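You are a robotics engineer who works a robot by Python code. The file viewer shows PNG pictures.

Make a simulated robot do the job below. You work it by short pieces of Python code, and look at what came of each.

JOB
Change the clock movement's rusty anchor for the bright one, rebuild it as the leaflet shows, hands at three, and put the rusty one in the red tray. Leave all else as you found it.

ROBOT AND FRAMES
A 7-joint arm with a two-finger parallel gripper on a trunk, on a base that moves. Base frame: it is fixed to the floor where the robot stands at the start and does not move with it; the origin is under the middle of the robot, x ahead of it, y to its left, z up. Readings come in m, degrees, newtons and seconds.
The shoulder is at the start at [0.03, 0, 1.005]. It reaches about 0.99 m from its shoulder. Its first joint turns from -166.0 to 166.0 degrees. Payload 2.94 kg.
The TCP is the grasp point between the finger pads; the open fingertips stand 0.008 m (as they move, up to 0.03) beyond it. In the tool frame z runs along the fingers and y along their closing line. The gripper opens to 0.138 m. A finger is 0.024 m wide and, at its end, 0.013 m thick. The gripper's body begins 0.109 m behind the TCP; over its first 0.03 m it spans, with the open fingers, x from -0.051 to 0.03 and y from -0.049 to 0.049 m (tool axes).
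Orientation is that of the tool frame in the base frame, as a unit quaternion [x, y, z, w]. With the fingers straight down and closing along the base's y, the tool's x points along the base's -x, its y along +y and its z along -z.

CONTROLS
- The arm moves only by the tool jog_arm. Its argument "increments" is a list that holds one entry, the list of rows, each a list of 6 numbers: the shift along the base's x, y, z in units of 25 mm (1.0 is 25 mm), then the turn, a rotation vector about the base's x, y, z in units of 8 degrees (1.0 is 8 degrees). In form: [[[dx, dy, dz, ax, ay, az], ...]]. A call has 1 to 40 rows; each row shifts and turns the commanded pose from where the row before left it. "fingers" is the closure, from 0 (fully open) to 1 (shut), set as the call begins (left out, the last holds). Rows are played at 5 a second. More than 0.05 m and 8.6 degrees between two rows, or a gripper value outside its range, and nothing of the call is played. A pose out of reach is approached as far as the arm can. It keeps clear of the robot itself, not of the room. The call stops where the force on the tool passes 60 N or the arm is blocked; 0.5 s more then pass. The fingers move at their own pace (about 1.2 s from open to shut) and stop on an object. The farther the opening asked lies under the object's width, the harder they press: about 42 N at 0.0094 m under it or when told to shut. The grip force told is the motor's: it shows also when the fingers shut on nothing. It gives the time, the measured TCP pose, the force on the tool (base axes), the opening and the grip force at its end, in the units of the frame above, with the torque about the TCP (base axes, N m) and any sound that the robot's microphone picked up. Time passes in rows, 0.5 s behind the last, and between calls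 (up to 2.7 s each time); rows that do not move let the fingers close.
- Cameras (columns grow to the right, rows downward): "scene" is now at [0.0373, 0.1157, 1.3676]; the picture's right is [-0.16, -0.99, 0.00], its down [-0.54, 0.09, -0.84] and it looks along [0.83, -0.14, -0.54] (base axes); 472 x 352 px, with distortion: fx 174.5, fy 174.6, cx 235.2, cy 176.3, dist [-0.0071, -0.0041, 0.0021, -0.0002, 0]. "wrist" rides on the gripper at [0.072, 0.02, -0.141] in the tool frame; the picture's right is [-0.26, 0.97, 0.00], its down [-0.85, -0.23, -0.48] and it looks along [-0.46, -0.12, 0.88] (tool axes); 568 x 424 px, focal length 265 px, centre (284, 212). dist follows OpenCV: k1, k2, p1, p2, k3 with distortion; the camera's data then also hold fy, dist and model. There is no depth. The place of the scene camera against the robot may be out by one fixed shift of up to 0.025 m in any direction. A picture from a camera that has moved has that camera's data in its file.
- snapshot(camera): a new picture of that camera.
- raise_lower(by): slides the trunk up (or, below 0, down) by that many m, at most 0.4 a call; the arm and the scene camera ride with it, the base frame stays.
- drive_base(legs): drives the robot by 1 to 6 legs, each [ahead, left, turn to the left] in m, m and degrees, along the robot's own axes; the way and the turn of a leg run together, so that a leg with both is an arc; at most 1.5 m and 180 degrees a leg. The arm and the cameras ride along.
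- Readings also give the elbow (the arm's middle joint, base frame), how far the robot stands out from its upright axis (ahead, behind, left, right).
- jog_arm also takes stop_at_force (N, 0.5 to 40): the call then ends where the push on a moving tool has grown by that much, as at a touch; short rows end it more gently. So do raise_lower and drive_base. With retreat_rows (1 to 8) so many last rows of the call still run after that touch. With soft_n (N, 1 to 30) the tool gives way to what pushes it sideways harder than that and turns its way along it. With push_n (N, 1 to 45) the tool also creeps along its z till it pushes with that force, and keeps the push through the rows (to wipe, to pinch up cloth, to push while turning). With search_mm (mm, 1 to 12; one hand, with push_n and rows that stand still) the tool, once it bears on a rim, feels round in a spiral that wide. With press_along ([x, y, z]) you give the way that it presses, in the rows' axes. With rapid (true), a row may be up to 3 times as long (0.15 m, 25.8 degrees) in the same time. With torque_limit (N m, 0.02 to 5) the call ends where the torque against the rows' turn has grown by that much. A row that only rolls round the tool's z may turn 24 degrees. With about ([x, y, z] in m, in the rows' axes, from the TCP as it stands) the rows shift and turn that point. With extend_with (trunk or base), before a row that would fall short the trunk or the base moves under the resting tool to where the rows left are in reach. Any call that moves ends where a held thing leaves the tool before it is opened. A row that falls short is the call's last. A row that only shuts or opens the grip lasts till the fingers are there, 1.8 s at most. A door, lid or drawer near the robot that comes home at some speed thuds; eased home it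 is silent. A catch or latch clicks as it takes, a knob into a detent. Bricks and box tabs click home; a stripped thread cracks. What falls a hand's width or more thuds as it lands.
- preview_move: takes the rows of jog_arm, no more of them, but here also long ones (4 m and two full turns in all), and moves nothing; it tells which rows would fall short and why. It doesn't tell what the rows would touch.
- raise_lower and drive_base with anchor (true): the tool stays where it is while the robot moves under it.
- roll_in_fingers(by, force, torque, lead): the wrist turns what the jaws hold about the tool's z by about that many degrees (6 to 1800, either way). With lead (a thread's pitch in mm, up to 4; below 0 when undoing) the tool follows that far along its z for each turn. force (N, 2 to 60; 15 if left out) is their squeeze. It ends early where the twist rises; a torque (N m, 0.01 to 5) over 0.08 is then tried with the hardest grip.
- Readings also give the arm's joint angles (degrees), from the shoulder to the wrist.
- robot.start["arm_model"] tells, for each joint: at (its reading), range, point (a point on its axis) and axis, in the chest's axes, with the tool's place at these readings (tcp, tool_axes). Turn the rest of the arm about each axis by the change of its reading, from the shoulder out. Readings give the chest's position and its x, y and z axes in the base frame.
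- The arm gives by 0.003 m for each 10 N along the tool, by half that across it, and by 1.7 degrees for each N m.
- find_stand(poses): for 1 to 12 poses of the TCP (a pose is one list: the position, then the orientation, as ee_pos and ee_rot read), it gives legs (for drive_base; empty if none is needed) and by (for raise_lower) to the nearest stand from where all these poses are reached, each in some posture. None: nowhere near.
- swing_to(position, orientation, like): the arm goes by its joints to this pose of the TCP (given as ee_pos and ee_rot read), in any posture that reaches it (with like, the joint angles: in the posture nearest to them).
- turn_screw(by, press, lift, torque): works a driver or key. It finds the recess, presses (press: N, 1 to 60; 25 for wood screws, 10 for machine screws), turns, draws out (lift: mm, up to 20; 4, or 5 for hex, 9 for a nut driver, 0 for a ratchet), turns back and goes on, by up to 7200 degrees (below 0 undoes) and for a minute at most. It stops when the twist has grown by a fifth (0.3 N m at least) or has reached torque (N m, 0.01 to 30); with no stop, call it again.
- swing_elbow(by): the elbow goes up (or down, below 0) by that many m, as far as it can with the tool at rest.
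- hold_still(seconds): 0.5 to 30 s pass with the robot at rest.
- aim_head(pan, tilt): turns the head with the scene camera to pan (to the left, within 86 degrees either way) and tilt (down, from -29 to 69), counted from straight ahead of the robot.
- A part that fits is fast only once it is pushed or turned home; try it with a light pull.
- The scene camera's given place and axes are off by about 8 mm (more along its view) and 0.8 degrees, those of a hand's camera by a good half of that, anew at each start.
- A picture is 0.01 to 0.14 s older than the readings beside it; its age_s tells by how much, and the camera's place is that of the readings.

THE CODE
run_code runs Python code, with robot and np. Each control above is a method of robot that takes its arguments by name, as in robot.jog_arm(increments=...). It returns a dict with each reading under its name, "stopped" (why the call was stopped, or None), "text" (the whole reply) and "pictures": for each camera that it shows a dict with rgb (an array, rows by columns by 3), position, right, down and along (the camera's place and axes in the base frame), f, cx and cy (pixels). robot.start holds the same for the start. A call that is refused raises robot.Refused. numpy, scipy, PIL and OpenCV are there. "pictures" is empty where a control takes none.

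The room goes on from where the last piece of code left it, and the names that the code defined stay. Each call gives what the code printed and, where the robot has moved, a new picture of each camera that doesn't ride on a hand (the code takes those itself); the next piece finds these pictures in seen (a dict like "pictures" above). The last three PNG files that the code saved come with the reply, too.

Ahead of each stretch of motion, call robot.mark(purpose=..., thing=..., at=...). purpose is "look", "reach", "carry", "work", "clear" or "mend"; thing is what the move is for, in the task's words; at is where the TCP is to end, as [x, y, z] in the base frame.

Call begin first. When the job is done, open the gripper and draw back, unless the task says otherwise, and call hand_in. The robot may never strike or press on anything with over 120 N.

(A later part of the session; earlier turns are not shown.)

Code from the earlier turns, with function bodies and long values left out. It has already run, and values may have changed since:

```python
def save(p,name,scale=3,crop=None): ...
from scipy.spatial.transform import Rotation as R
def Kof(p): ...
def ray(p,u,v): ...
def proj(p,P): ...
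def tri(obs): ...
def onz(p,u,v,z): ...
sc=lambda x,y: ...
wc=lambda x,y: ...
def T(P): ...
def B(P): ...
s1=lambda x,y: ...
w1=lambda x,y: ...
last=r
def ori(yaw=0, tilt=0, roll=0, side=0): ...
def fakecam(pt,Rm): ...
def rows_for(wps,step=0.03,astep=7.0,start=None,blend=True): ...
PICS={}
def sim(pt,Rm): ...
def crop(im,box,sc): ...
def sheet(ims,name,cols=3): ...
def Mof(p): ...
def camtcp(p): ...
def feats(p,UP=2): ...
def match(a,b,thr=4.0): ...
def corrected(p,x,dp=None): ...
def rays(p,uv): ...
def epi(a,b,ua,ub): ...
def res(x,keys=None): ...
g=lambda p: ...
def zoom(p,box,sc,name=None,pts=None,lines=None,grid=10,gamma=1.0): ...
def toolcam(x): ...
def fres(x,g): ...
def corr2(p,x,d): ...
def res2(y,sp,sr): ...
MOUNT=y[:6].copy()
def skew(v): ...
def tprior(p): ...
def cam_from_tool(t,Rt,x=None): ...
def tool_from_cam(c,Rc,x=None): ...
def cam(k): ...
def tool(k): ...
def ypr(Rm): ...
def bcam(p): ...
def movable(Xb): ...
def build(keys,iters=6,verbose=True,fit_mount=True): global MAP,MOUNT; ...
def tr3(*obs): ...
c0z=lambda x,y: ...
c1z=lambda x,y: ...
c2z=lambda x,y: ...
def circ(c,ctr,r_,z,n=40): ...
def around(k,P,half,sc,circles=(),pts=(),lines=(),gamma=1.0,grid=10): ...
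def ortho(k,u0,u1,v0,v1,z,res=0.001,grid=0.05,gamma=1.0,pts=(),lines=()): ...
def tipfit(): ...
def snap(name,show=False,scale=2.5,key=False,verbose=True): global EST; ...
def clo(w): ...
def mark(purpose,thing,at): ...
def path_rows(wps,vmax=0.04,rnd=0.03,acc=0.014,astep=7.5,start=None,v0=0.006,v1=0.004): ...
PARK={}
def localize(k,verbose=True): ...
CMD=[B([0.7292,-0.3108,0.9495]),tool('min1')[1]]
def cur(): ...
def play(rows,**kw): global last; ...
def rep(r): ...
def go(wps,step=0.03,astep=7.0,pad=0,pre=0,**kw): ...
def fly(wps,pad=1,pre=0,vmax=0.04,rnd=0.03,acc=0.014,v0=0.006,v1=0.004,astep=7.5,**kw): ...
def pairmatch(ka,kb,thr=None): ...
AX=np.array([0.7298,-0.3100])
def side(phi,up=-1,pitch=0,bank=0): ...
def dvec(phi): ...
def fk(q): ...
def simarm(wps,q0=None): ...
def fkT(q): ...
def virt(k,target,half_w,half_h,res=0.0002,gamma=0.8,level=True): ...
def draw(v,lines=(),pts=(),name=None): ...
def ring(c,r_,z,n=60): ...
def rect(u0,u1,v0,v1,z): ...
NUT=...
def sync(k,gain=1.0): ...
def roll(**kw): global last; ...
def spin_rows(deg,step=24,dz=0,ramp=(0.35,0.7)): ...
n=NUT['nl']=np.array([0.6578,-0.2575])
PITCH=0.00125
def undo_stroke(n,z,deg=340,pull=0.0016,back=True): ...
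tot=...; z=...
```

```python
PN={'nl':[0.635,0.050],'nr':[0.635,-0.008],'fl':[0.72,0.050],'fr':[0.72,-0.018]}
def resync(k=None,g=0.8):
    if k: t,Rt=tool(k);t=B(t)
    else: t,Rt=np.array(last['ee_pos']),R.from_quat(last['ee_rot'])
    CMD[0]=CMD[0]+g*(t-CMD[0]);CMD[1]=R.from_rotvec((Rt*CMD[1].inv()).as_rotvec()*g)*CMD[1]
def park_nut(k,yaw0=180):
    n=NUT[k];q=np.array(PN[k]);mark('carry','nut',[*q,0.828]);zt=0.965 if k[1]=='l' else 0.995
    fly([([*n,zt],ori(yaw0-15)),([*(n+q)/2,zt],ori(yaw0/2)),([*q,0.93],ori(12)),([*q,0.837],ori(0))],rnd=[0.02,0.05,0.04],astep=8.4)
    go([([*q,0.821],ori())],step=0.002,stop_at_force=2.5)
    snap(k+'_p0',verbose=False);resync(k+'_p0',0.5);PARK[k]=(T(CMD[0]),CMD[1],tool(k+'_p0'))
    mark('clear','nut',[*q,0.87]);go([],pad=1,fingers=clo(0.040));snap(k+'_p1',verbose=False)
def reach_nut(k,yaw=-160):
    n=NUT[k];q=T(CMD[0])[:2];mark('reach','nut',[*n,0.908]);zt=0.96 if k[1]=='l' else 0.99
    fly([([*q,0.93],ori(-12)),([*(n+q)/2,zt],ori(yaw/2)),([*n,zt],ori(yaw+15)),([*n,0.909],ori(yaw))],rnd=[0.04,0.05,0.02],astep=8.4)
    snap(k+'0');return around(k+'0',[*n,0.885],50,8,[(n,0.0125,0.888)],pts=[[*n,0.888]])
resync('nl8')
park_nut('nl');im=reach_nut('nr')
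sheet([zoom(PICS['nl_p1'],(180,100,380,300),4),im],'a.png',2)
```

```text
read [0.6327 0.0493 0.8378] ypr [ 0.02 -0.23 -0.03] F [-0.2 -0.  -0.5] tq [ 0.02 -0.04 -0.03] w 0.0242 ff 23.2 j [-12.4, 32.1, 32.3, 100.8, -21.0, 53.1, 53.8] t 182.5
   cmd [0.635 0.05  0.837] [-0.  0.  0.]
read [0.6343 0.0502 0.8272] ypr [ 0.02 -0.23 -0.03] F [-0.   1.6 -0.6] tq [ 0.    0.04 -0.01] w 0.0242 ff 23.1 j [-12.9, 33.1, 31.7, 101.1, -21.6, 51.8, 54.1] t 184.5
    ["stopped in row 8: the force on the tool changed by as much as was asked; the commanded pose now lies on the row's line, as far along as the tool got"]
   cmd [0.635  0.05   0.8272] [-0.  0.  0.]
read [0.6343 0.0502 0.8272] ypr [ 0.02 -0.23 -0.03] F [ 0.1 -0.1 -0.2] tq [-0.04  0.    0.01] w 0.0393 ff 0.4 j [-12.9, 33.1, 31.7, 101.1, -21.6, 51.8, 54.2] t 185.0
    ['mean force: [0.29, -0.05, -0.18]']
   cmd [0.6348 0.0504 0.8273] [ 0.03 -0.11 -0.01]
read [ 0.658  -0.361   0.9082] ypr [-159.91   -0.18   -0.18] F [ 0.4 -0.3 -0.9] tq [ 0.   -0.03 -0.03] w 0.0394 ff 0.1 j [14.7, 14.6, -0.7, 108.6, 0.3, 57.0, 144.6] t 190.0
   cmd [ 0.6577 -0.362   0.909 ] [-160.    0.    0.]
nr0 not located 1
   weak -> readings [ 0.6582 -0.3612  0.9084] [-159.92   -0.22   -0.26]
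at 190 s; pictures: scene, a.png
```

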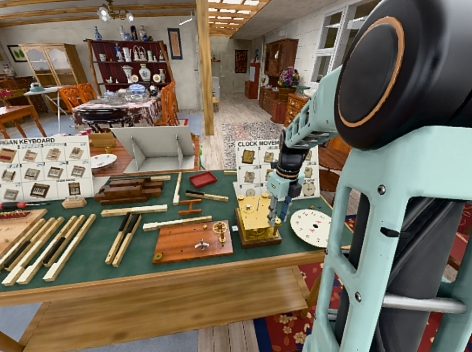

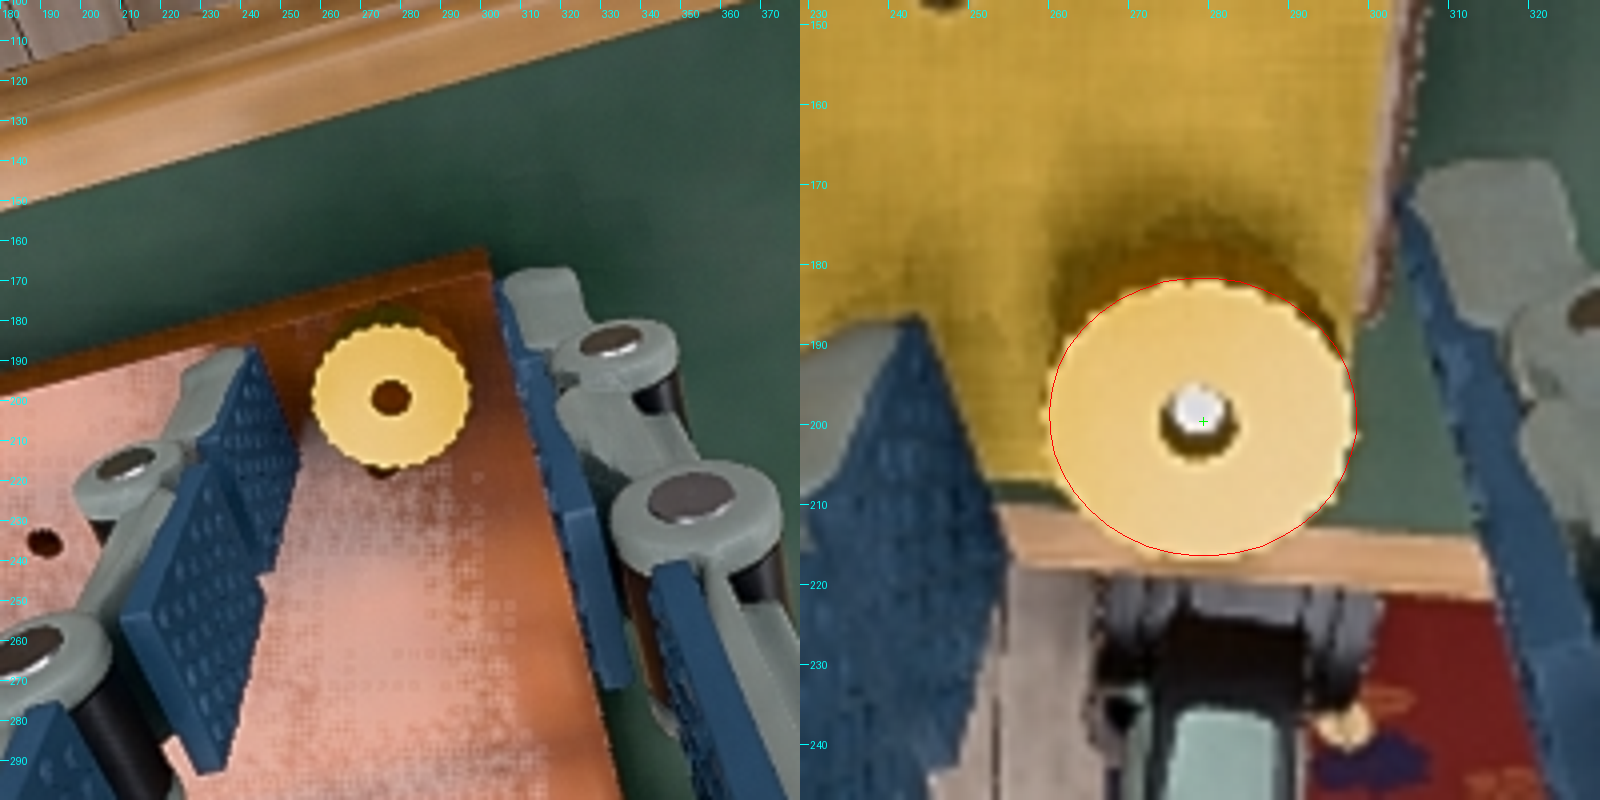

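```python
PITCH=0.0011
def nut_centre(k,ztop):
    """centre of the nut's bore in picture k, as a bench point"""
    rgb=np.asarray(PICS[k]['rgb']).astype(float);x0,y0=278,199;sub=rgb[y0-12:y0+13,x0-12:x0+13]
    face=np.median(sub.reshape(-1,3),0);d=np.linalg.norm(sub-face,axis=2)
    from scipy import ndimage as ni
    m=ni.binary_fill_holes(ni.binary_closing(d>55));lab,nn=ni.label(m);cs=ni.center_of_mass(m,lab,range(1,nn+1));sz=ni.sum(m,lab,range(1,nn+1))
    j=max(range(nn),key=lambda i:sz[i]-3*np.hypot(cs[i][0]-12,cs[i][1]-12));u,v=x0-12+cs[j][1]+0.5,y0-12+cs[j][0]+0.5
    P=onz(cam(k),u,v,ztop);print('   bore px',round(u,1),round(v,1),'area',sz[j],'->',P,'off tcp mm',((P-tool(k)[0])[:2]*1000).round(1));return P
def yawnow(): return ypr(CMD[1])[0]
def unscrew(k,first,deg,strokes=5):
    z=0.9083;tot=0
    for i in range(strokes):
        d=first if i==0 else deg
        if i:
            play([[0.]*6]+spin_rows(-deg,23.5,dz=0),fingers=clo(0.040))
            zz=T(last['ee_pos'])[2];CMD[0][2]+=0.5*(zz-CMD[0][2])
        z+=PITCH*d/360;tot+=d
        kw=dict(torque_limit=0.9) if i==0 else {}
        r_=play([[0.]*6]+spin_rows(d,18,dz=z-T(CMD[0])[2])+[[0.]*6]*(1 if i<strokes-1 else 0),fingers=clo(0.016 if i==0 else 0.019),**kw)
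        if r_['stopped']: return False
    n=T(CMD[0])[:2];r_=go([([*n,0.924],None)],step=0.003,stop_at_force=6);print('total',tot);return not r_['stopped']
P=nut_centre('nr0',0.888);off=P-tool('nr0')[0]
CMD[0]=B([*(P[:2]-off[:2]),tool('nr0')[0][2]]);NUT['nr']=(NUT['nr']+P[:2])/2;CMD[0]+=B([*(NUT['nr']-P[:2]),0]);CMD[1]=R.concatenate([CMD[1],tool('nr0')[1]]).mean()
go([([*NUT['nr'],0.9083],ori(-160))])
mark('work','near right nut',[*NUT['nr'],0.914])
print(unscrew('nr',328,348))
snap('nr8');zoom(PICS['nr8'],(215,135,345,265),6,'a.png')
```

```text
bore px 278.8 200.2 area 71.0 -> [ 0.6573 -0.3617  0.888 ] off tcp mm [-0.9 -0.4]
read [ 0.6571 -0.3615  0.9093] ypr [-159.8    -0.07   -0.15] F [-0.3 -0.1 -0.7] tq [ 0.02  0.   -0.02] w 0.0394 ff 0.0 j [14.8, 14.4, -0.7, 108.9, 0.3, 56.9, 144.3] t 190.7
   cmd [ 0.6575 -0.3618  0.9083] [-160.    0.    0.]
read [ 0.6569 -0.3625  0.9086] ypr [168.27  -0.11  -0.12] F [-0.2  3.6  0.4] tq [ 0.02  0.02 -0.02] w 0.0238 ff 32.6 j [57.5, 20.3, 50.4, 109.0, -17.9, 59.0, -167.6] t 195.9
   cmd [ 0.6575 -0.3618  0.9093] [168.   0.   0.]
read [ 0.6566 -0.3621  0.9095] ypr [179.91   0.02  -0.11] F [-0.1  0.2 -0.6] tq [-0.03  0.02  0.03] w 0.0392 ff 0.5 j [11.2, 14.1, -5.0, 109.1, 1.5, 56.8, 163.6] t 200.2
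   cmd [ 0.6575 -0.3618  0.9093] [180.   0.   0.]
read [ 0.6587 -0.3622  0.9111] ypr [167.81   0.35  -0.21] F [ 3.9 -0.   1.7] tq [ 0.01 -0.17 -0.05] w 0.0242 ff 21.8 j [58.0, 20.4, 51.1, 109.2, -18.4, 58.7, -166.7] t 205.6
   cmd [ 0.6575 -0.3618  0.9104] [168.   0.   0.]
read [ 0.6555 -0.3635  0.9095] ypr [179.68   0.02  -0.11] F [0.1 0.2 0.4] tq [ 0.03 -0.01 -0.01] w 0.0393 ff 0.4 j [9.6, 14.2, -6.8, 109.1, 2.1, 56.8, 163.3] t 210.3
   cmd [ 0.6575 -0.3618  0.9104] [180.   0.   0.]
read [ 0.6563 -0.3614  0.9107] ypr [167.93   0.     0.  ] F [-0.2  2.1  0. ] tq [ 0.15 -0.03  0.  ] w 0.0257 ff 24.6 j [56.5, 19.8, 49.1, 109.1, -17.3, 58.8, -167.7] t 215.7
   cmd [ 0.6575 -0.3618  0.9114] [168.   0.   0.]
read [ 0.6566 -0.3622  0.911 ] ypr [179.55  -0.21  -0.15] F [-0.2  0.3 -0.3] tq [-0.03  0.01 -0.01] w 0.0396 ff 0.1 j [10.6, 14.2, -5.6, 108.7, 1.7, 57.3, 163.8] t 220.0
   cmd [ 0.6575 -0.3618  0.9114] [180.   0.   0.]
read [ 0.6559 -0.3617  0.9122] ypr [167.81   0.01  -0.23] F [ 0.7  1.5 -3.1] tq [-0.   -0.04 -0.02] w 0.0261 ff 24.7 j [55.8, 19.4, 48.0, 108.9, -16.5, 58.9, -168.2] t 225.6
   cmd [ 0.6575 -0.3618  0.9125] [168.   0.   0.]
read [ 0.6562 -0.3641  0.9143] ypr [179.32   0.03  -0.23] F [-0.4  0.8 -1.3] tq [ 0.02 -0.02 -0.05] w 0.0387 ff 0.1 j [10.3, 14.0, -6.1, 108.8, 2.1, 57.3, 163.4] t 229.8
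   cmd [ 0.6575 -0.3618  0.9125] [180.   0.   0.]
read [ 0.6547 -0.3621  0.9119] ypr [167.81  -0.11  -0.  ] F [-1.8  0.3  3.2] tq [ 0.01  0.03 -0.04] w 0.0239 ff 23.1 j [56.4, 19.5, 49.0, 108.8, -17.0, 59.4, -167.8] t 235.3
   cmd [ 0.6575 -0.3618  0.9136] [168.   0.   0.]
read [ 0.6558 -0.3609  0.9242] ypr [167.47   0.    -0.11] F [-1.7 -0.1 -0.5] tq [-0.   -0.01  0.  ] w 0.0239 ff 23.2 j [56.9, 18.5, 49.3, 108.0, -16.1, 60.7, -168.3] t 236.5
   cmd [ 0.6575 -0.3618  0.924 ] [168.   0.   0.]
total 1720
True
nr8 tcp [ 0.6568 -0.362   0.924 ] ypr [167.5    0.09  -0.03] n 9 med 2.35 sd [0.55 0.63 0.61] vs reading [ 0.  -0.2 -0. ]
   weak -> readings [ 0.6567 -0.3618  0.9241] [167.49   0.09  -0.04]
at 237 s; pictures: scene, a.png
```

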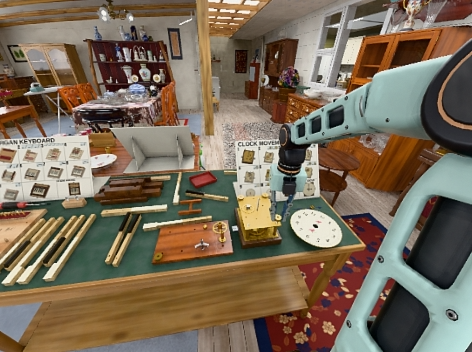

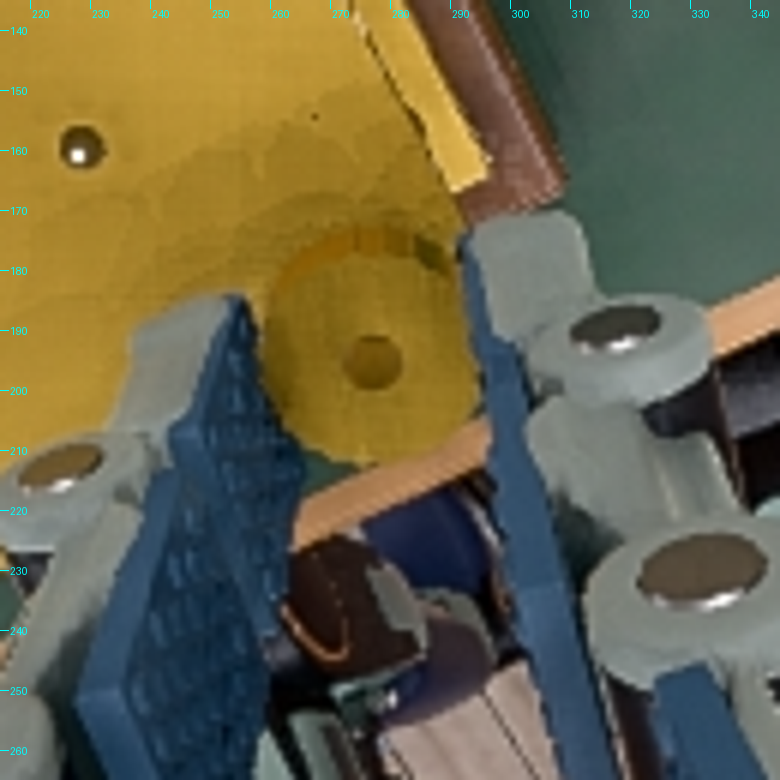

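```python
c=toolcam(MOUNT)
def tring(x,y_,z,r_,n=48):
    a=np.linspace(0,2*np.pi,n+1);return proj(c,np.c_[x+r_*np.cos(a),y_+r_*np.sin(a),np.full(n+1,z)])
sheet([zoom(PICS['nl8'],(248,165,308,225),13,lines=[tring(0,0,0.0203,0.0128),tring(0,0,0.0203,0.0032)],gamma=0.8),zoom(PICS['nr8'],(248,165,308,225),13,lines=[tring(0.0022,0,0.021,0.0128),tring(0.0022,0,0.021,0.0032)],gamma=0.8)],'a.png',2)
```

```text
at 237 s; pictures: a.png
```

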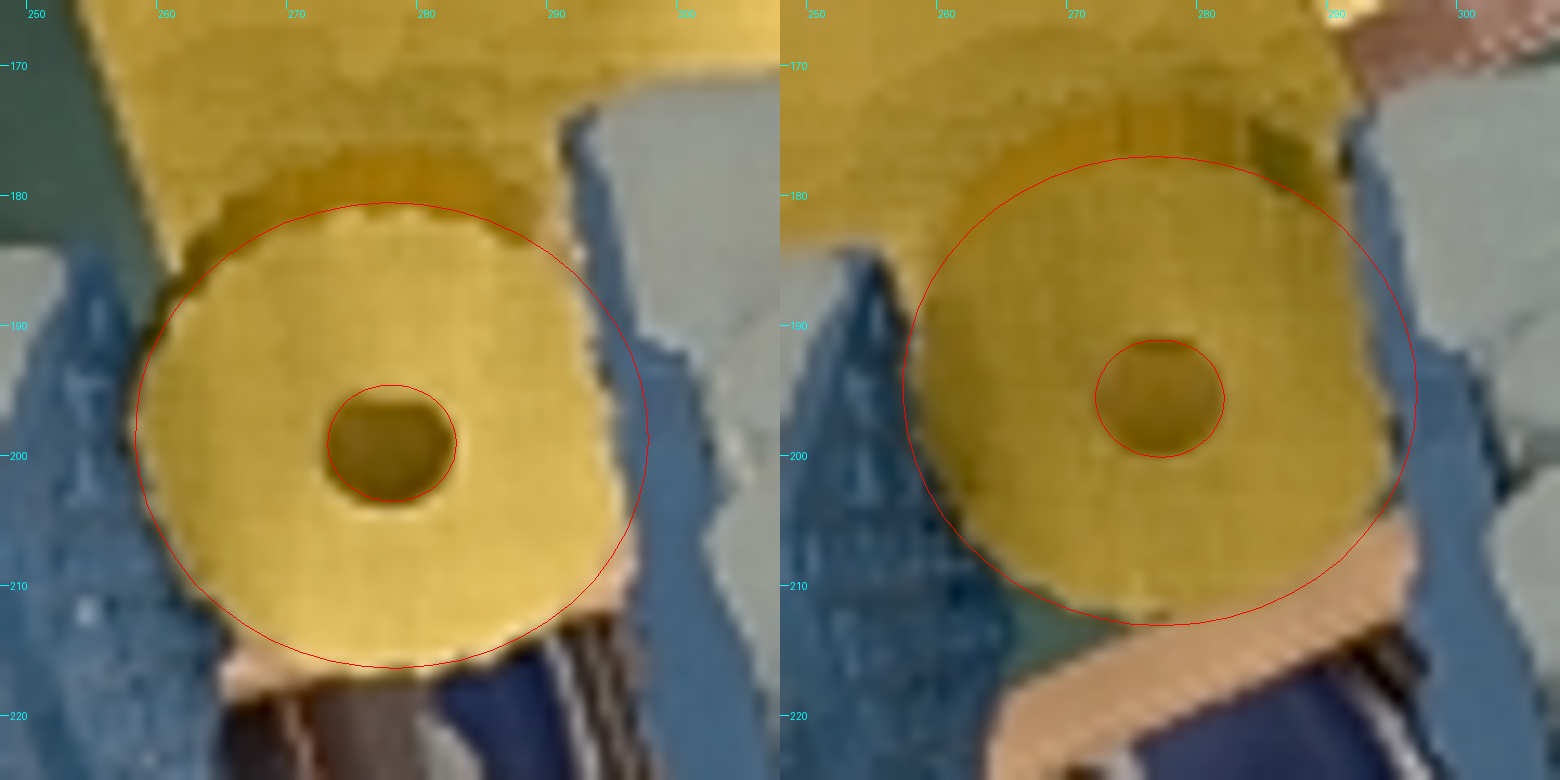

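```python
def park_nut(k,yaw0=180,z0=0.839):
    n=NUT[k];q=np.array(PN[k]);mark('carry','nut',[*q,0.828]);zt=0.965 if k=='nl' else 0.995
    fly([([*n,zt],ori(yaw0-15)),([*(n+q)/2,zt],ori(yaw0/2)),([*q,0.93],ori(12)),([*q,z0],ori(0))],rnd=[0.02,0.05,0.04],astep=8.4)
    go([([*q,0.821],ori())],step=0.002,stop_at_force=2.5)
    snap(k+'_p0',verbose=False);resync(k+'_p0',0.5);PARK[k]=(T(CMD[0]),CMD[1],tool(k+'_p0'))
    mark('clear','nut',[*q,0.87]);go([],pad=1,fingers=clo(0.040));snap(k+'_p1',verbose=False)
resync('nr8')
park_nut('nr',168);im=reach_nut('fl',-165)
sheet([zoom(PICS['nr_p1'],(180,100,380,300),4),im],'a.png',2)
```

```text
read [ 0.6357 -0.0082  0.8386] ypr [0.25 0.1  0.13] F [ 0.4  0.3 -1.3] tq [-0.02 -0.02 -0.03] w 0.0239 ff 22.4 j [-4.7, 27.9, 32.9, 107.4, -19.1, 50.2, 47.0] t 241.6
   cmd [ 0.635 -0.008  0.839] [0. 0. 0.]
read [ 0.6339 -0.0096  0.8296] ypr [-0.09 -0.02  0.11] F [-0.1 -0.1  0.3] tq [ 0.02 -0.01 -0.02] w 0.0239 ff 23.0 j [-5.2, 28.6, 32.3, 107.9, -19.6, 49.1, 47.7] t 243.5
    ["stopped in row 7: the force on the tool changed by as much as was asked; the commanded pose now lies on the row's line, as far along as the tool got"]
   cmd [ 0.635  -0.008   0.8296] [0. 0. 0.]
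read [ 0.6339 -0.0096  0.8295] ypr [-0.09 -0.02  0.11] F [-0.  -0.1  0.2] tq [-0.01 -0.01  0.  ] w 0.0392 ff 0.0 j [-5.2, 28.6, 32.2, 107.9, -19.6, 49.1, 47.7] t 244.2
    ['mean force: [-0.13, -0.25, -0.06]']
   cmd [ 0.6344 -0.0088  0.8299] [-0.1   0.03  0.05]
read [ 0.8002 -0.2573  0.9067] ypr [-165.09   -0.41   -0.24] F [-0.1  0.6 -0.6] tq [-0.01  0.    0.01] w 0.0396 ff 0.2 j [-1.0, 33.6, -3.2, 79.6, 2.0, 67.1, 162.8] t 249.1
   cmd [ 0.8017 -0.258   0.909 ] [-165.    0.    0.]
fl0 tcp [ 0.801  -0.2582  0.9075] ypr [-165.13   -0.23   -0.15] n 14 med 2.49 sd [0.19 0.24 0.53] vs reading [-0.  -1.1  0.2]
   weak -> readings [ 0.801  -0.2571  0.9072] [-165.14   -0.22   -0.17]
at 249 s; pictures: scene, a.png
```

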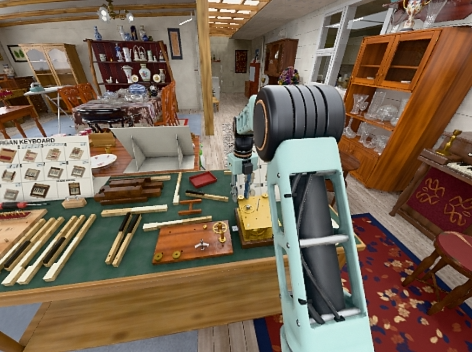

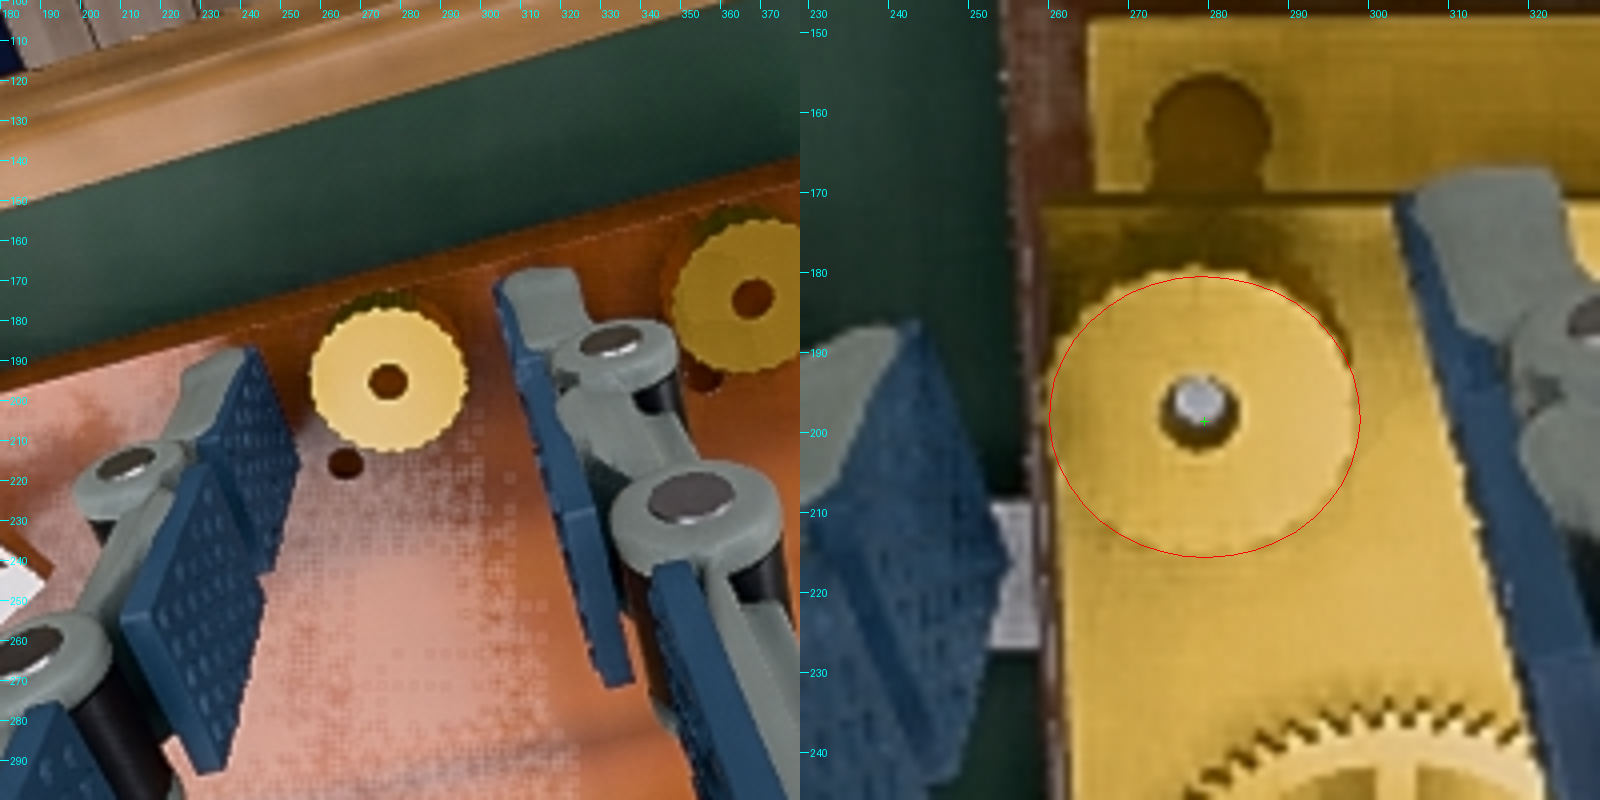

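```python
VERB=True
_rep=rep
def rep(r):
    if VERB or r['stopped'] or 'heard' in r['text']: _rep(r)
def quick(name):
    p=dict(robot.snapshot(camera='wrist')['pictures']['wrist']); p['tcp'],p['R']=np.array(last['ee_pos'],float),R.from_quat(last['ee_rot']);p['w']=last['grip_width']; PICS[name]=p
    p['c'],p['Rc']=cam_from_tool(*tprior(p));p['weak']=True;return p
def recentre(name,ztop,zt):
    """returns the row that centres the hand on the nut's bore and sets its height and uprightness"""
    quick(name);t,Rt=tool(name);P=nut_centre(name,ztop)
    ax=t+T(Rt.apply([0,0,0.02]));off=(P-ax)[:2]
    if np.linalg.norm(off)>0.004: print('   bore not trusted');off=off*0
    CMD[0],CMD[1]=B(t),Rt;y_=ypr(Rt)[0]
    rv=(ori(y_)*Rt.inv()).as_rotvec(degrees=True)*0.6
    return [float(x) for x in np.r_[B([*(off*0.8),(zt-t[2])*0.8])/0.025,rv/8]]
def vspin(deg,step,dz=0):
    rows=spin_rows(deg,step,dz);return rows
def unscrew(k,deg,strokes=5):
    z=0.9083;tot=0
    for i in range(strokes):
        if i: play([[0.]*6]+spin_rows(-deg,23.5),fingers=clo(0.040))
        row=recentre(k+'_s%d'%i,z-0.0203,z)
        kw=dict(torque_limit=0.9) if i==0 else {}
        play([row],)  if np.linalg.norm(row[:3])>0.06 else None
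        pre=[[0.]*6] if np.linalg.norm(row[:3])>0.06 else [row,[0.]*6]
        r_=play(pre+spin_rows(deg,18,dz=PITCH*deg/360),fingers=clo(0.016 if i==0 else 0.019),**kw);z+=PITCH*deg/360;tot+=deg
        print('  stroke',i,T(r_['ee_pos']),T(r_['contact_force']).round(1),r_['grip_width'],r_['joint angles'][6])
        if r_['stopped']: return False
    n=T(CMD[0])[:2];r_=go([([*n,0.924],None)],step=0.003,stop_at_force=6);print('total',tot);return not r_['stopped']
VERB=False
mark('work','far left nut',[*NUT['fl'],0.914])
ok=unscrew('fl',345);print(ok);_rep(last)
snap('fl8');zoom(PICS['fl8'],(215,135,345,265),6,'a.png')
```

```text
bore px 279.1 197.7 area 79.0 -> [ 0.8024 -0.2577  0.888 ] off tcp mm [ 1.4 -0.6]
   cmd [ 0.8022 -0.2576  0.9081] [-165.14   -0.09   -0.07]
   cmd [ 0.8022 -0.2576  0.9091] [179.86  -0.1   -0.04]
  stroke 0 [ 0.8026 -0.2576  0.9101] [-1.5 -0.2 -2.8] 0.0242 -150.6
   cmd [ 0.8022 -0.2576  0.9091] [-165.14   -0.09   -0.07]
   bore px 279.1 198.9 area 75.0 -> [ 0.8028 -0.2588  0.8891] off tcp mm [-0.7 -0.6]
   cmd [ 0.8029 -0.2587  0.9097] [-164.95    0.04    0.01]
   cmd [ 0.8029 -0.2587  0.9108] [-179.95    0.04   -0.  ]
  stroke 1 [ 0.8026 -0.2589  0.9105] [-0.8 -0.1 -0.7] 0.0256 -151.4
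   cmd [ 0.8029 -0.2587  0.9108] [-164.95    0.04    0.01]
   bore px 278.1 198.6 area 74.0 -> [ 0.803  -0.2587  0.8901] off tcp mm [-0.2  0.1]
   cmd [ 0.803  -0.2588  0.9117] [179.58   0.07  -0.09]
  stroke 2 [ 0.8025 -0.2588  0.9109] [-0.1  0.2 -0.7] 0.0256 -150.9
   cmd [ 0.803  -0.2588  0.9117] [-165.42    0.09   -0.07]
   bore px 278.8 198.5 area 74.0 -> [ 0.8029 -0.2589  0.8912] off tcp mm [ 0.  -0.4]
   cmd [ 0.8029 -0.2588  0.9127] [179.41  -0.04   0.01]
  stroke 3 [ 0.8021 -0.2581  0.9119] [-1.2  3.4 -2.1] 0.024 -150.9
   cmd [ 0.8029 -0.2588  0.9127] [-165.59   -0.04    0.  ]
   bore px 278.5 197.6 area 77.0 -> [ 0.803  -0.2583  0.8922] off tcp mm [ 0.7 -0.3]
   cmd [ 0.8028 -0.2582  0.9138] [179.74   0.06   0.08]
  stroke 4 [ 0.8014 -0.2582  0.9135] [-3.   1.7  0.7] 0.0256 -151.2
   cmd [ 0.8028 -0.2582  0.924 ] [179.74   0.06   0.08]
total 1725
True
read [ 0.8032 -0.2604  0.9233] ypr [179.68   0.15  -0.21] F [-0.5  0.9 -0.5] tq [-0.05 -0.    0.03] w 0.0256 ff 25.2 j [39.0, 50.7, 68.7, 78.0, -46.7, 81.5, -151.4] t 294.7
fl8 tcp [ 0.8033 -0.2603  0.9232] ypr [179.62   0.2   -0.07] n 27 med 1.99 sd [0.17 0.19 0.4 ] vs reading [ 0.2 -0.5 -0.5]
   weak -> readings [ 0.8032 -0.2598  0.9237] [179.6   0.2  -0.1]
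at 295 s; pictures: scene, a.png
```

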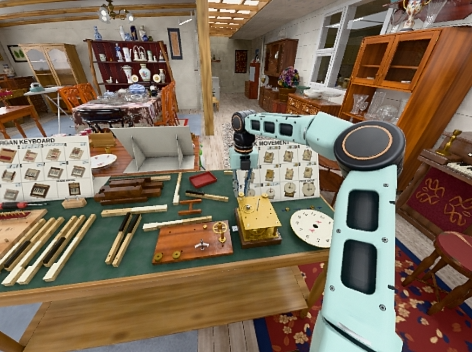

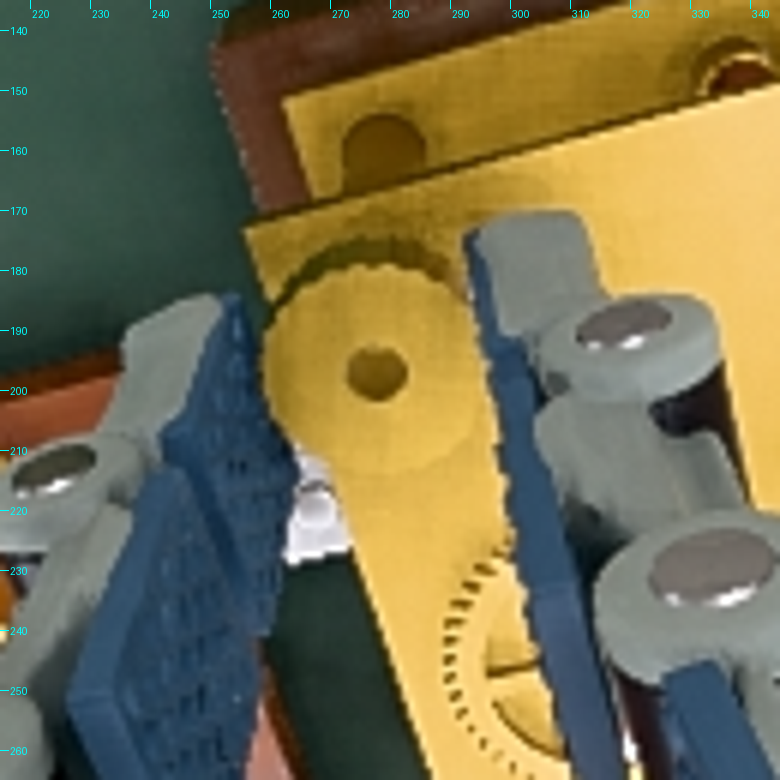

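```python
PITCH=0.001;NUT['fl']=np.array([0.8026,-0.2582]);NUT['fr']=np.array([0.8022,-0.3625])
def play(rows,**kw):
    global last
    start=cur(); last=robot.jog_arm(increments=[rows],**kw); a=np.array(rows)
    P=[start[0]];Q=[start[1]]
    for r_ in a: P.append(P[-1]+r_[:3]*0.025);Q.append(R.from_rotvec(r_[3:]*8,degrees=True)*Q[-1])
    CMD[0],CMD[1]=P[-1],Q[-1]
    m=np.array(last['ee_pos']);mr=R.from_quat(last['ee_rot'])
    if last['stopped'] or any(k in kw for k in('push_n','soft_n')):
        if any(k in kw for k in('push_n','soft_n')) or 'lies on the row' not in str(last['stopped']): CMD[0],CMD[1]=m,mr
        else:
            best=None
            for i in range(len(a)):
                d=P[i+1]-P[i]
                if d@d<1e-12: continue
                t=np.clip((m-P[i])@d/(d@d),0,1);e=np.linalg.norm(P[i]+t*d-m)
                if best is None or e<best[0]: best=(e,P[i]+t*d,R.from_rotvec(a[i,3:]*8*t,degrees=True)*Q[i])
            CMD[0],CMD[1]=(best[1],best[2]) if best and (best[2]*mr.inv()).magnitude()<0.03 else (m,mr)
    rep(last)
    if VERB: print('   cmd',T(CMD[0]),ypr(CMD[1]).round(2))
    return last
resync('fl8',0.6)
park_nut('fl',180);im=reach_nut('fr',-172);_rep(last)
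sheet([zoom(PICS['fl_p1'],(180,100,380,300),4),im],'a.png',2)
```

```text
read [0.7182 0.0491 0.8299] ypr [ 0.02 -0.23 -0.03] F [ 1.1 -0.2  1. ] tq [-0.02 -0.    0.01] w 0.0256 ff 25.1 j [-12.0, 42.3, 30.1, 84.0, -23.1, 59.8, 47.5] t 302.2
    ["stopped in row 7: the force on the tool changed by as much as was asked; the commanded pose now lies on the row's line, as far along as the tool got"]
fr0 tcp [ 0.8032 -0.3636  0.9077] ypr [-172.21    0.03   -0.22] n 31 med 1.23 sd [0.13 0.16 0.33] vs reading [ 0.3 -0.3  0.3]
   weak -> readings [ 0.8029 -0.3634  0.9074] [-172.19    0.01   -0.24]
read [ 0.8019 -0.3632  0.9069] ypr [-172.18    0.05   -0.22] F [ 0.2  0.7 -0.7] tq [-0.01 -0.01  0.  ] w 0.0398 ff 0.1 j [7.4, 35.8, -6.9, 75.8, 4.5, 68.6, 157.8] t 308.1
at 308 s; pictures: scene, a.png
```

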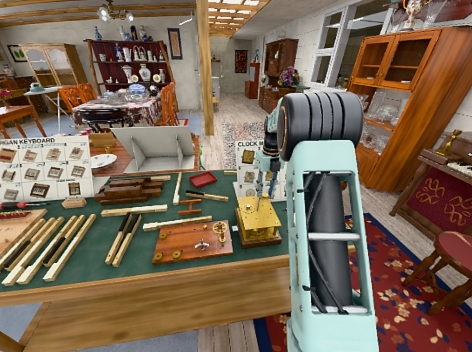

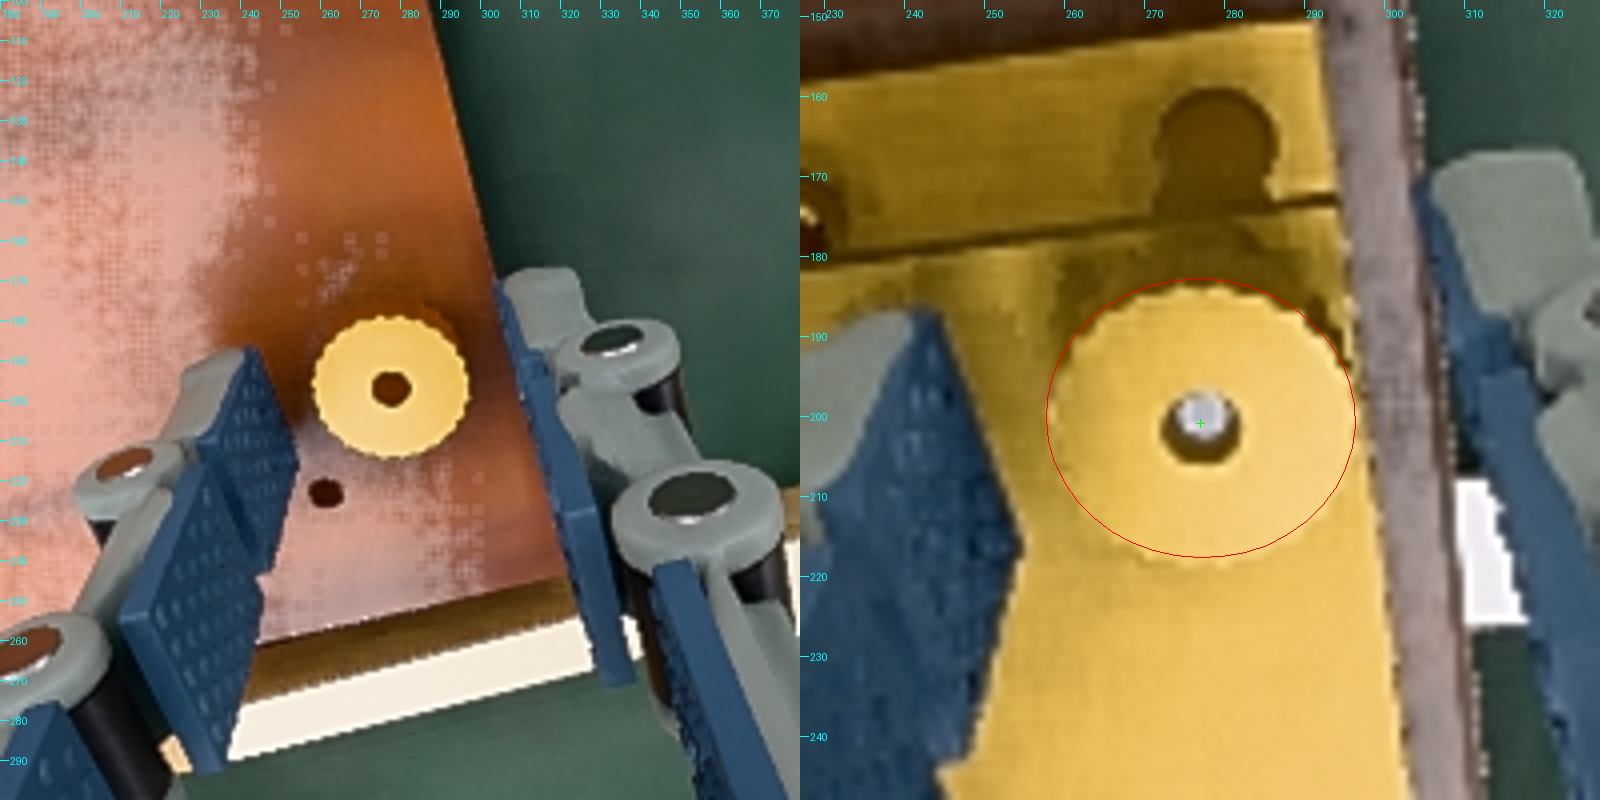

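```python
mark('work','far right nut',[*NUT['fr'],0.914])
ok=unscrew('fr',345);print(ok);_rep(last)
snap('fr8',show=True)
```

```text
bore px 277.1 201.6 area 75.0 -> [ 0.8017 -0.3624  0.888 ] off tcp mm [-1.3  1. ]
  stroke 0 [ 0.8007 -0.3631  0.9095] [-3.6 -0.5 -0.1] 0.0242 -156.8
   bore px 277.8 198.8 area 79.0 -> [ 0.8017 -0.3613  0.889 ] off tcp mm [0.  0.2]
  stroke 1 [ 0.8011 -0.3618  0.9087] [-0.9 -3.5 -0.7] 0.0257 -156.8
   bore px 280.1 200.4 area 74.0 -> [ 0.8016 -0.3628  0.8899] off tcp mm [-0.3 -1.2]
  stroke 2 [ 0.8019 -0.3624  0.9104] [ 3.7  0.7 -0.7] 0.0258 -156.5
   bore px 278.2 199.4 area 75.0 -> [ 0.8013 -0.3624  0.8909] off tcp mm [ 0.4 -0.2]
  stroke 3 [ 0.8008 -0.363   0.9099] [-2.5  3.6  2.1] 0.024 -156.9
   bore px 277.3 199.3 area 78.0 -> [ 0.8013 -0.3625  0.8918] off tcp mm [0.5 0.5]
  stroke 4 [ 0.8019 -0.3626  0.9109] [-2.2  0.6  0.2] 0.0256 -157.0
total 1725
True
read [ 0.8027 -0.3635  0.9227] ypr [172.29   0.01  -0.11] F [-0.5 -0.6  0.2] tq [-0.03  0.02  0.01] w 0.0256 ff 25.2 j [46.1, 49.5, 63.4, 74.8, -43.4, 80.9, -157.2] t 353.8
fr8 tcp [ 0.8021 -0.3633  0.9224] ypr [172.29  -0.02  -0.07] n 56 med 1.18 sd [0.11 0.14 0.25] vs reading [-0.7 -0.3 -0.4]
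   weak -> readings [ 0.8029 -0.363   0.9228] [172.29  -0.    -0.1 ]
at 354 s; pictures: scene, fr8.png
```

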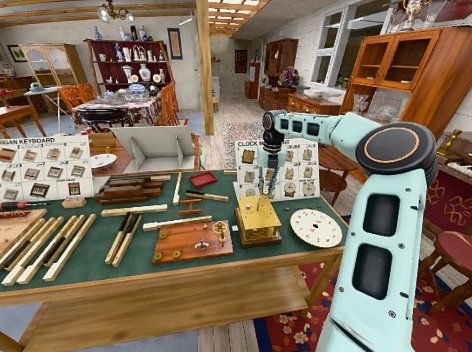

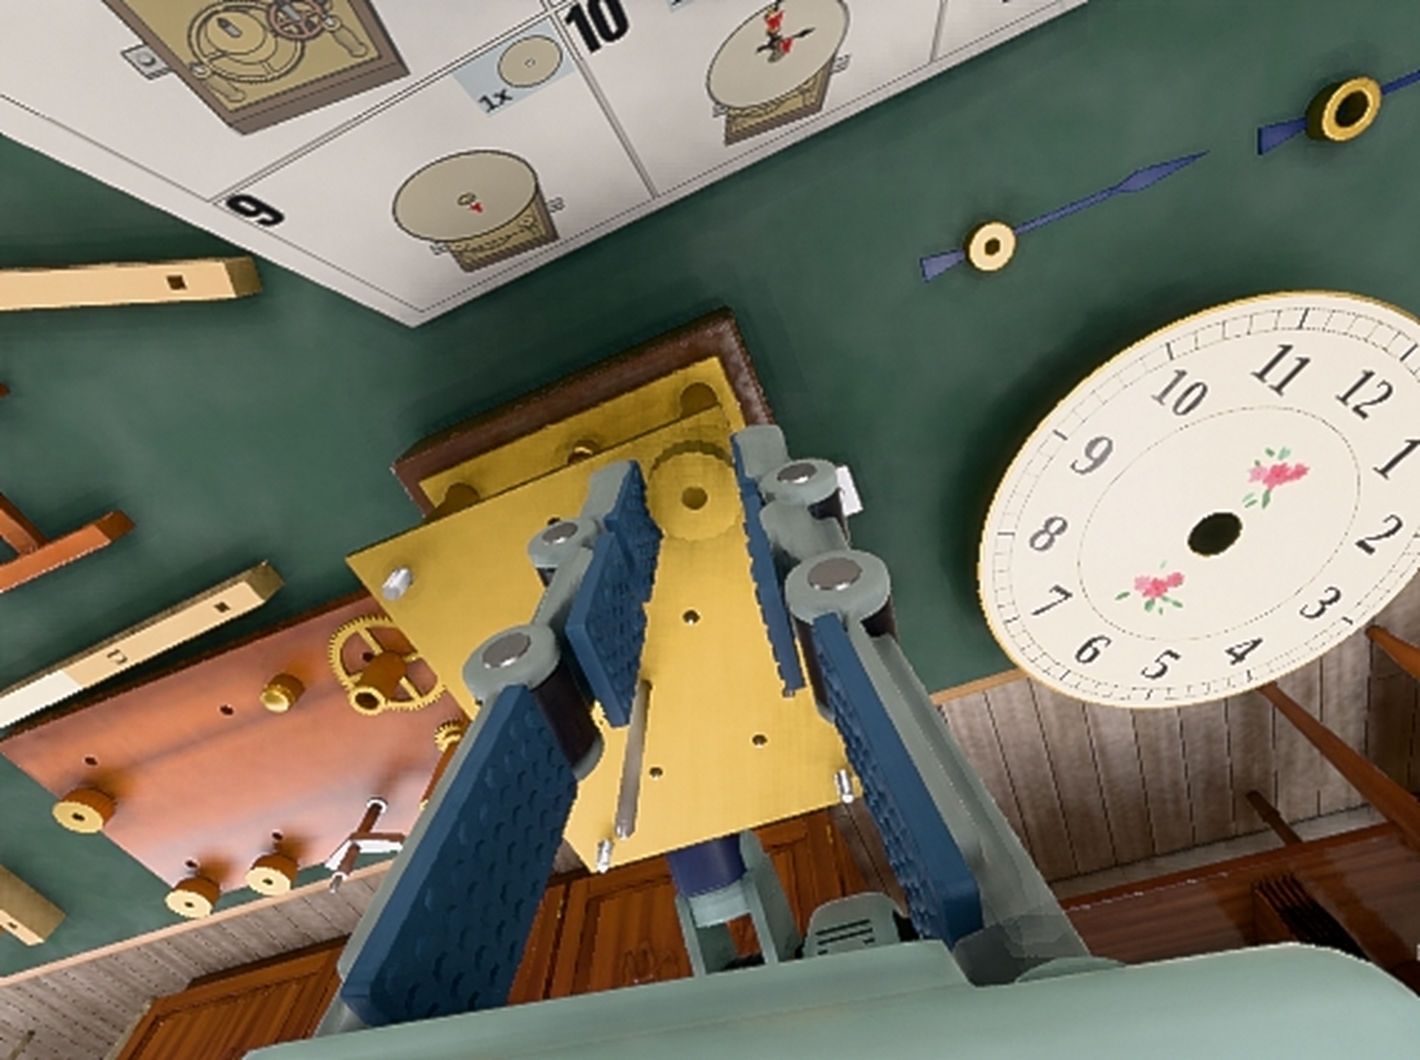

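```python
NUT['fr']=np.array([0.8016,-0.3624]);VERB=True
resync('fr8',0.6)
park_nut('fr',172)
PC=np.array([0.7298,-0.3102])
mark('reach','front plate',[*PC,0.877])
q=np.array(PN['fr'])
fly([([*q,0.90],ori())],pad=0,v1=0.03)
fly([([*q,0.99],ori()),([*PC,0.995],ori()),([*PC,0.91],ori())],rnd=[0.05,0.04],v0=0.02,fingers=0.0)
snap('pl0',show=True,key=True)
ortho('pl0',0.63,0.83,-0.40,-0.22,0.8755,0.00018,0.02,lines=[rect(0.6448,0.8148,-0.3752,-0.2452,0)[:,:2]],pts=[AX]+list(NUT.values())).save('a.png')
```

```text
read [ 0.7204 -0.0184  0.8387] ypr [ 0.25 -0.36  0.06] F [ 0.3 -0.8  0. ] tq [-0.01  0.01 -0.04] w 0.0256 ff 25.2 j [-3.5, 36.8, 30.9, 91.9, -21.6, 57.0, 41.3] t 359.1
   cmd [ 0.72  -0.018  0.839] [-0.  0. -0.]
read [ 0.7204 -0.017   0.8267] ypr [ 0.25 -0.36  0.06] F [ 0.6  0.1 -0.4] tq [-0.02  0.02 -0.02] w 0.0256 ff 25.0 j [-4.1, 37.8, 30.3, 92.3, -22.1, 55.6, 41.7] t 361.2
    ["stopped in row 8: the force on the tool changed by as much as was asked; the commanded pose now lies on the row's line, as far along as the tool got"]
   cmd [ 0.72   -0.018   0.8267] [-0.  0. -0.]
read [ 0.7204 -0.017   0.8266] ypr [ 0.25 -0.36  0.06] F [0.3 0.  0.1] tq [ 0.01 -0.   -0.01] w 0.0393 ff 0.1 j [-4.1, 37.8, 30.3, 92.4, -22.1, 55.6, 41.7] t 361.7
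    ['mean force: [-0.01, -0.08, -0.12]']
   cmd [ 0.7202 -0.0174  0.8272] [ 0.13 -0.14  0.02]
read [ 0.7202 -0.0181  0.8995] ypr [-0.32 -0.03  0.23] F [-0.1 -0.7  0.1] tq [-0.01  0.01  0.  ] w 0.0393 ff 0.0 j [-3.0, 32.5, 32.0, 87.7, -18.1, 64.8, 39.1] t 362.8
   cmd [ 0.72  -0.018  0.9  ] [ 0.  0. -0.]
read [ 0.73   -0.3103  0.9098] ypr [-0.2  -0.1  -0.13] F [-0.   0.3  0.2] tq [-0.03 -0.01  0.  ] w 0.1381 ff 0.0 j [26.9, 24.7, 25.5, 95.9, -11.9, 62.0, 2.7] t 365.8
   cmd [ 0.7298 -0.3102  0.91  ] [0. 0. 0.]
pl0 tcp [ 0.7298 -0.3103  0.9105] ypr [-0.28 -0.08 -0.15] n 266 med 0.35 sd [0.09 0.1  0.09] vs reading [-0.4 -0.7  0.2]
at 366 s; pictures: scene, pl0.png, a.png
```

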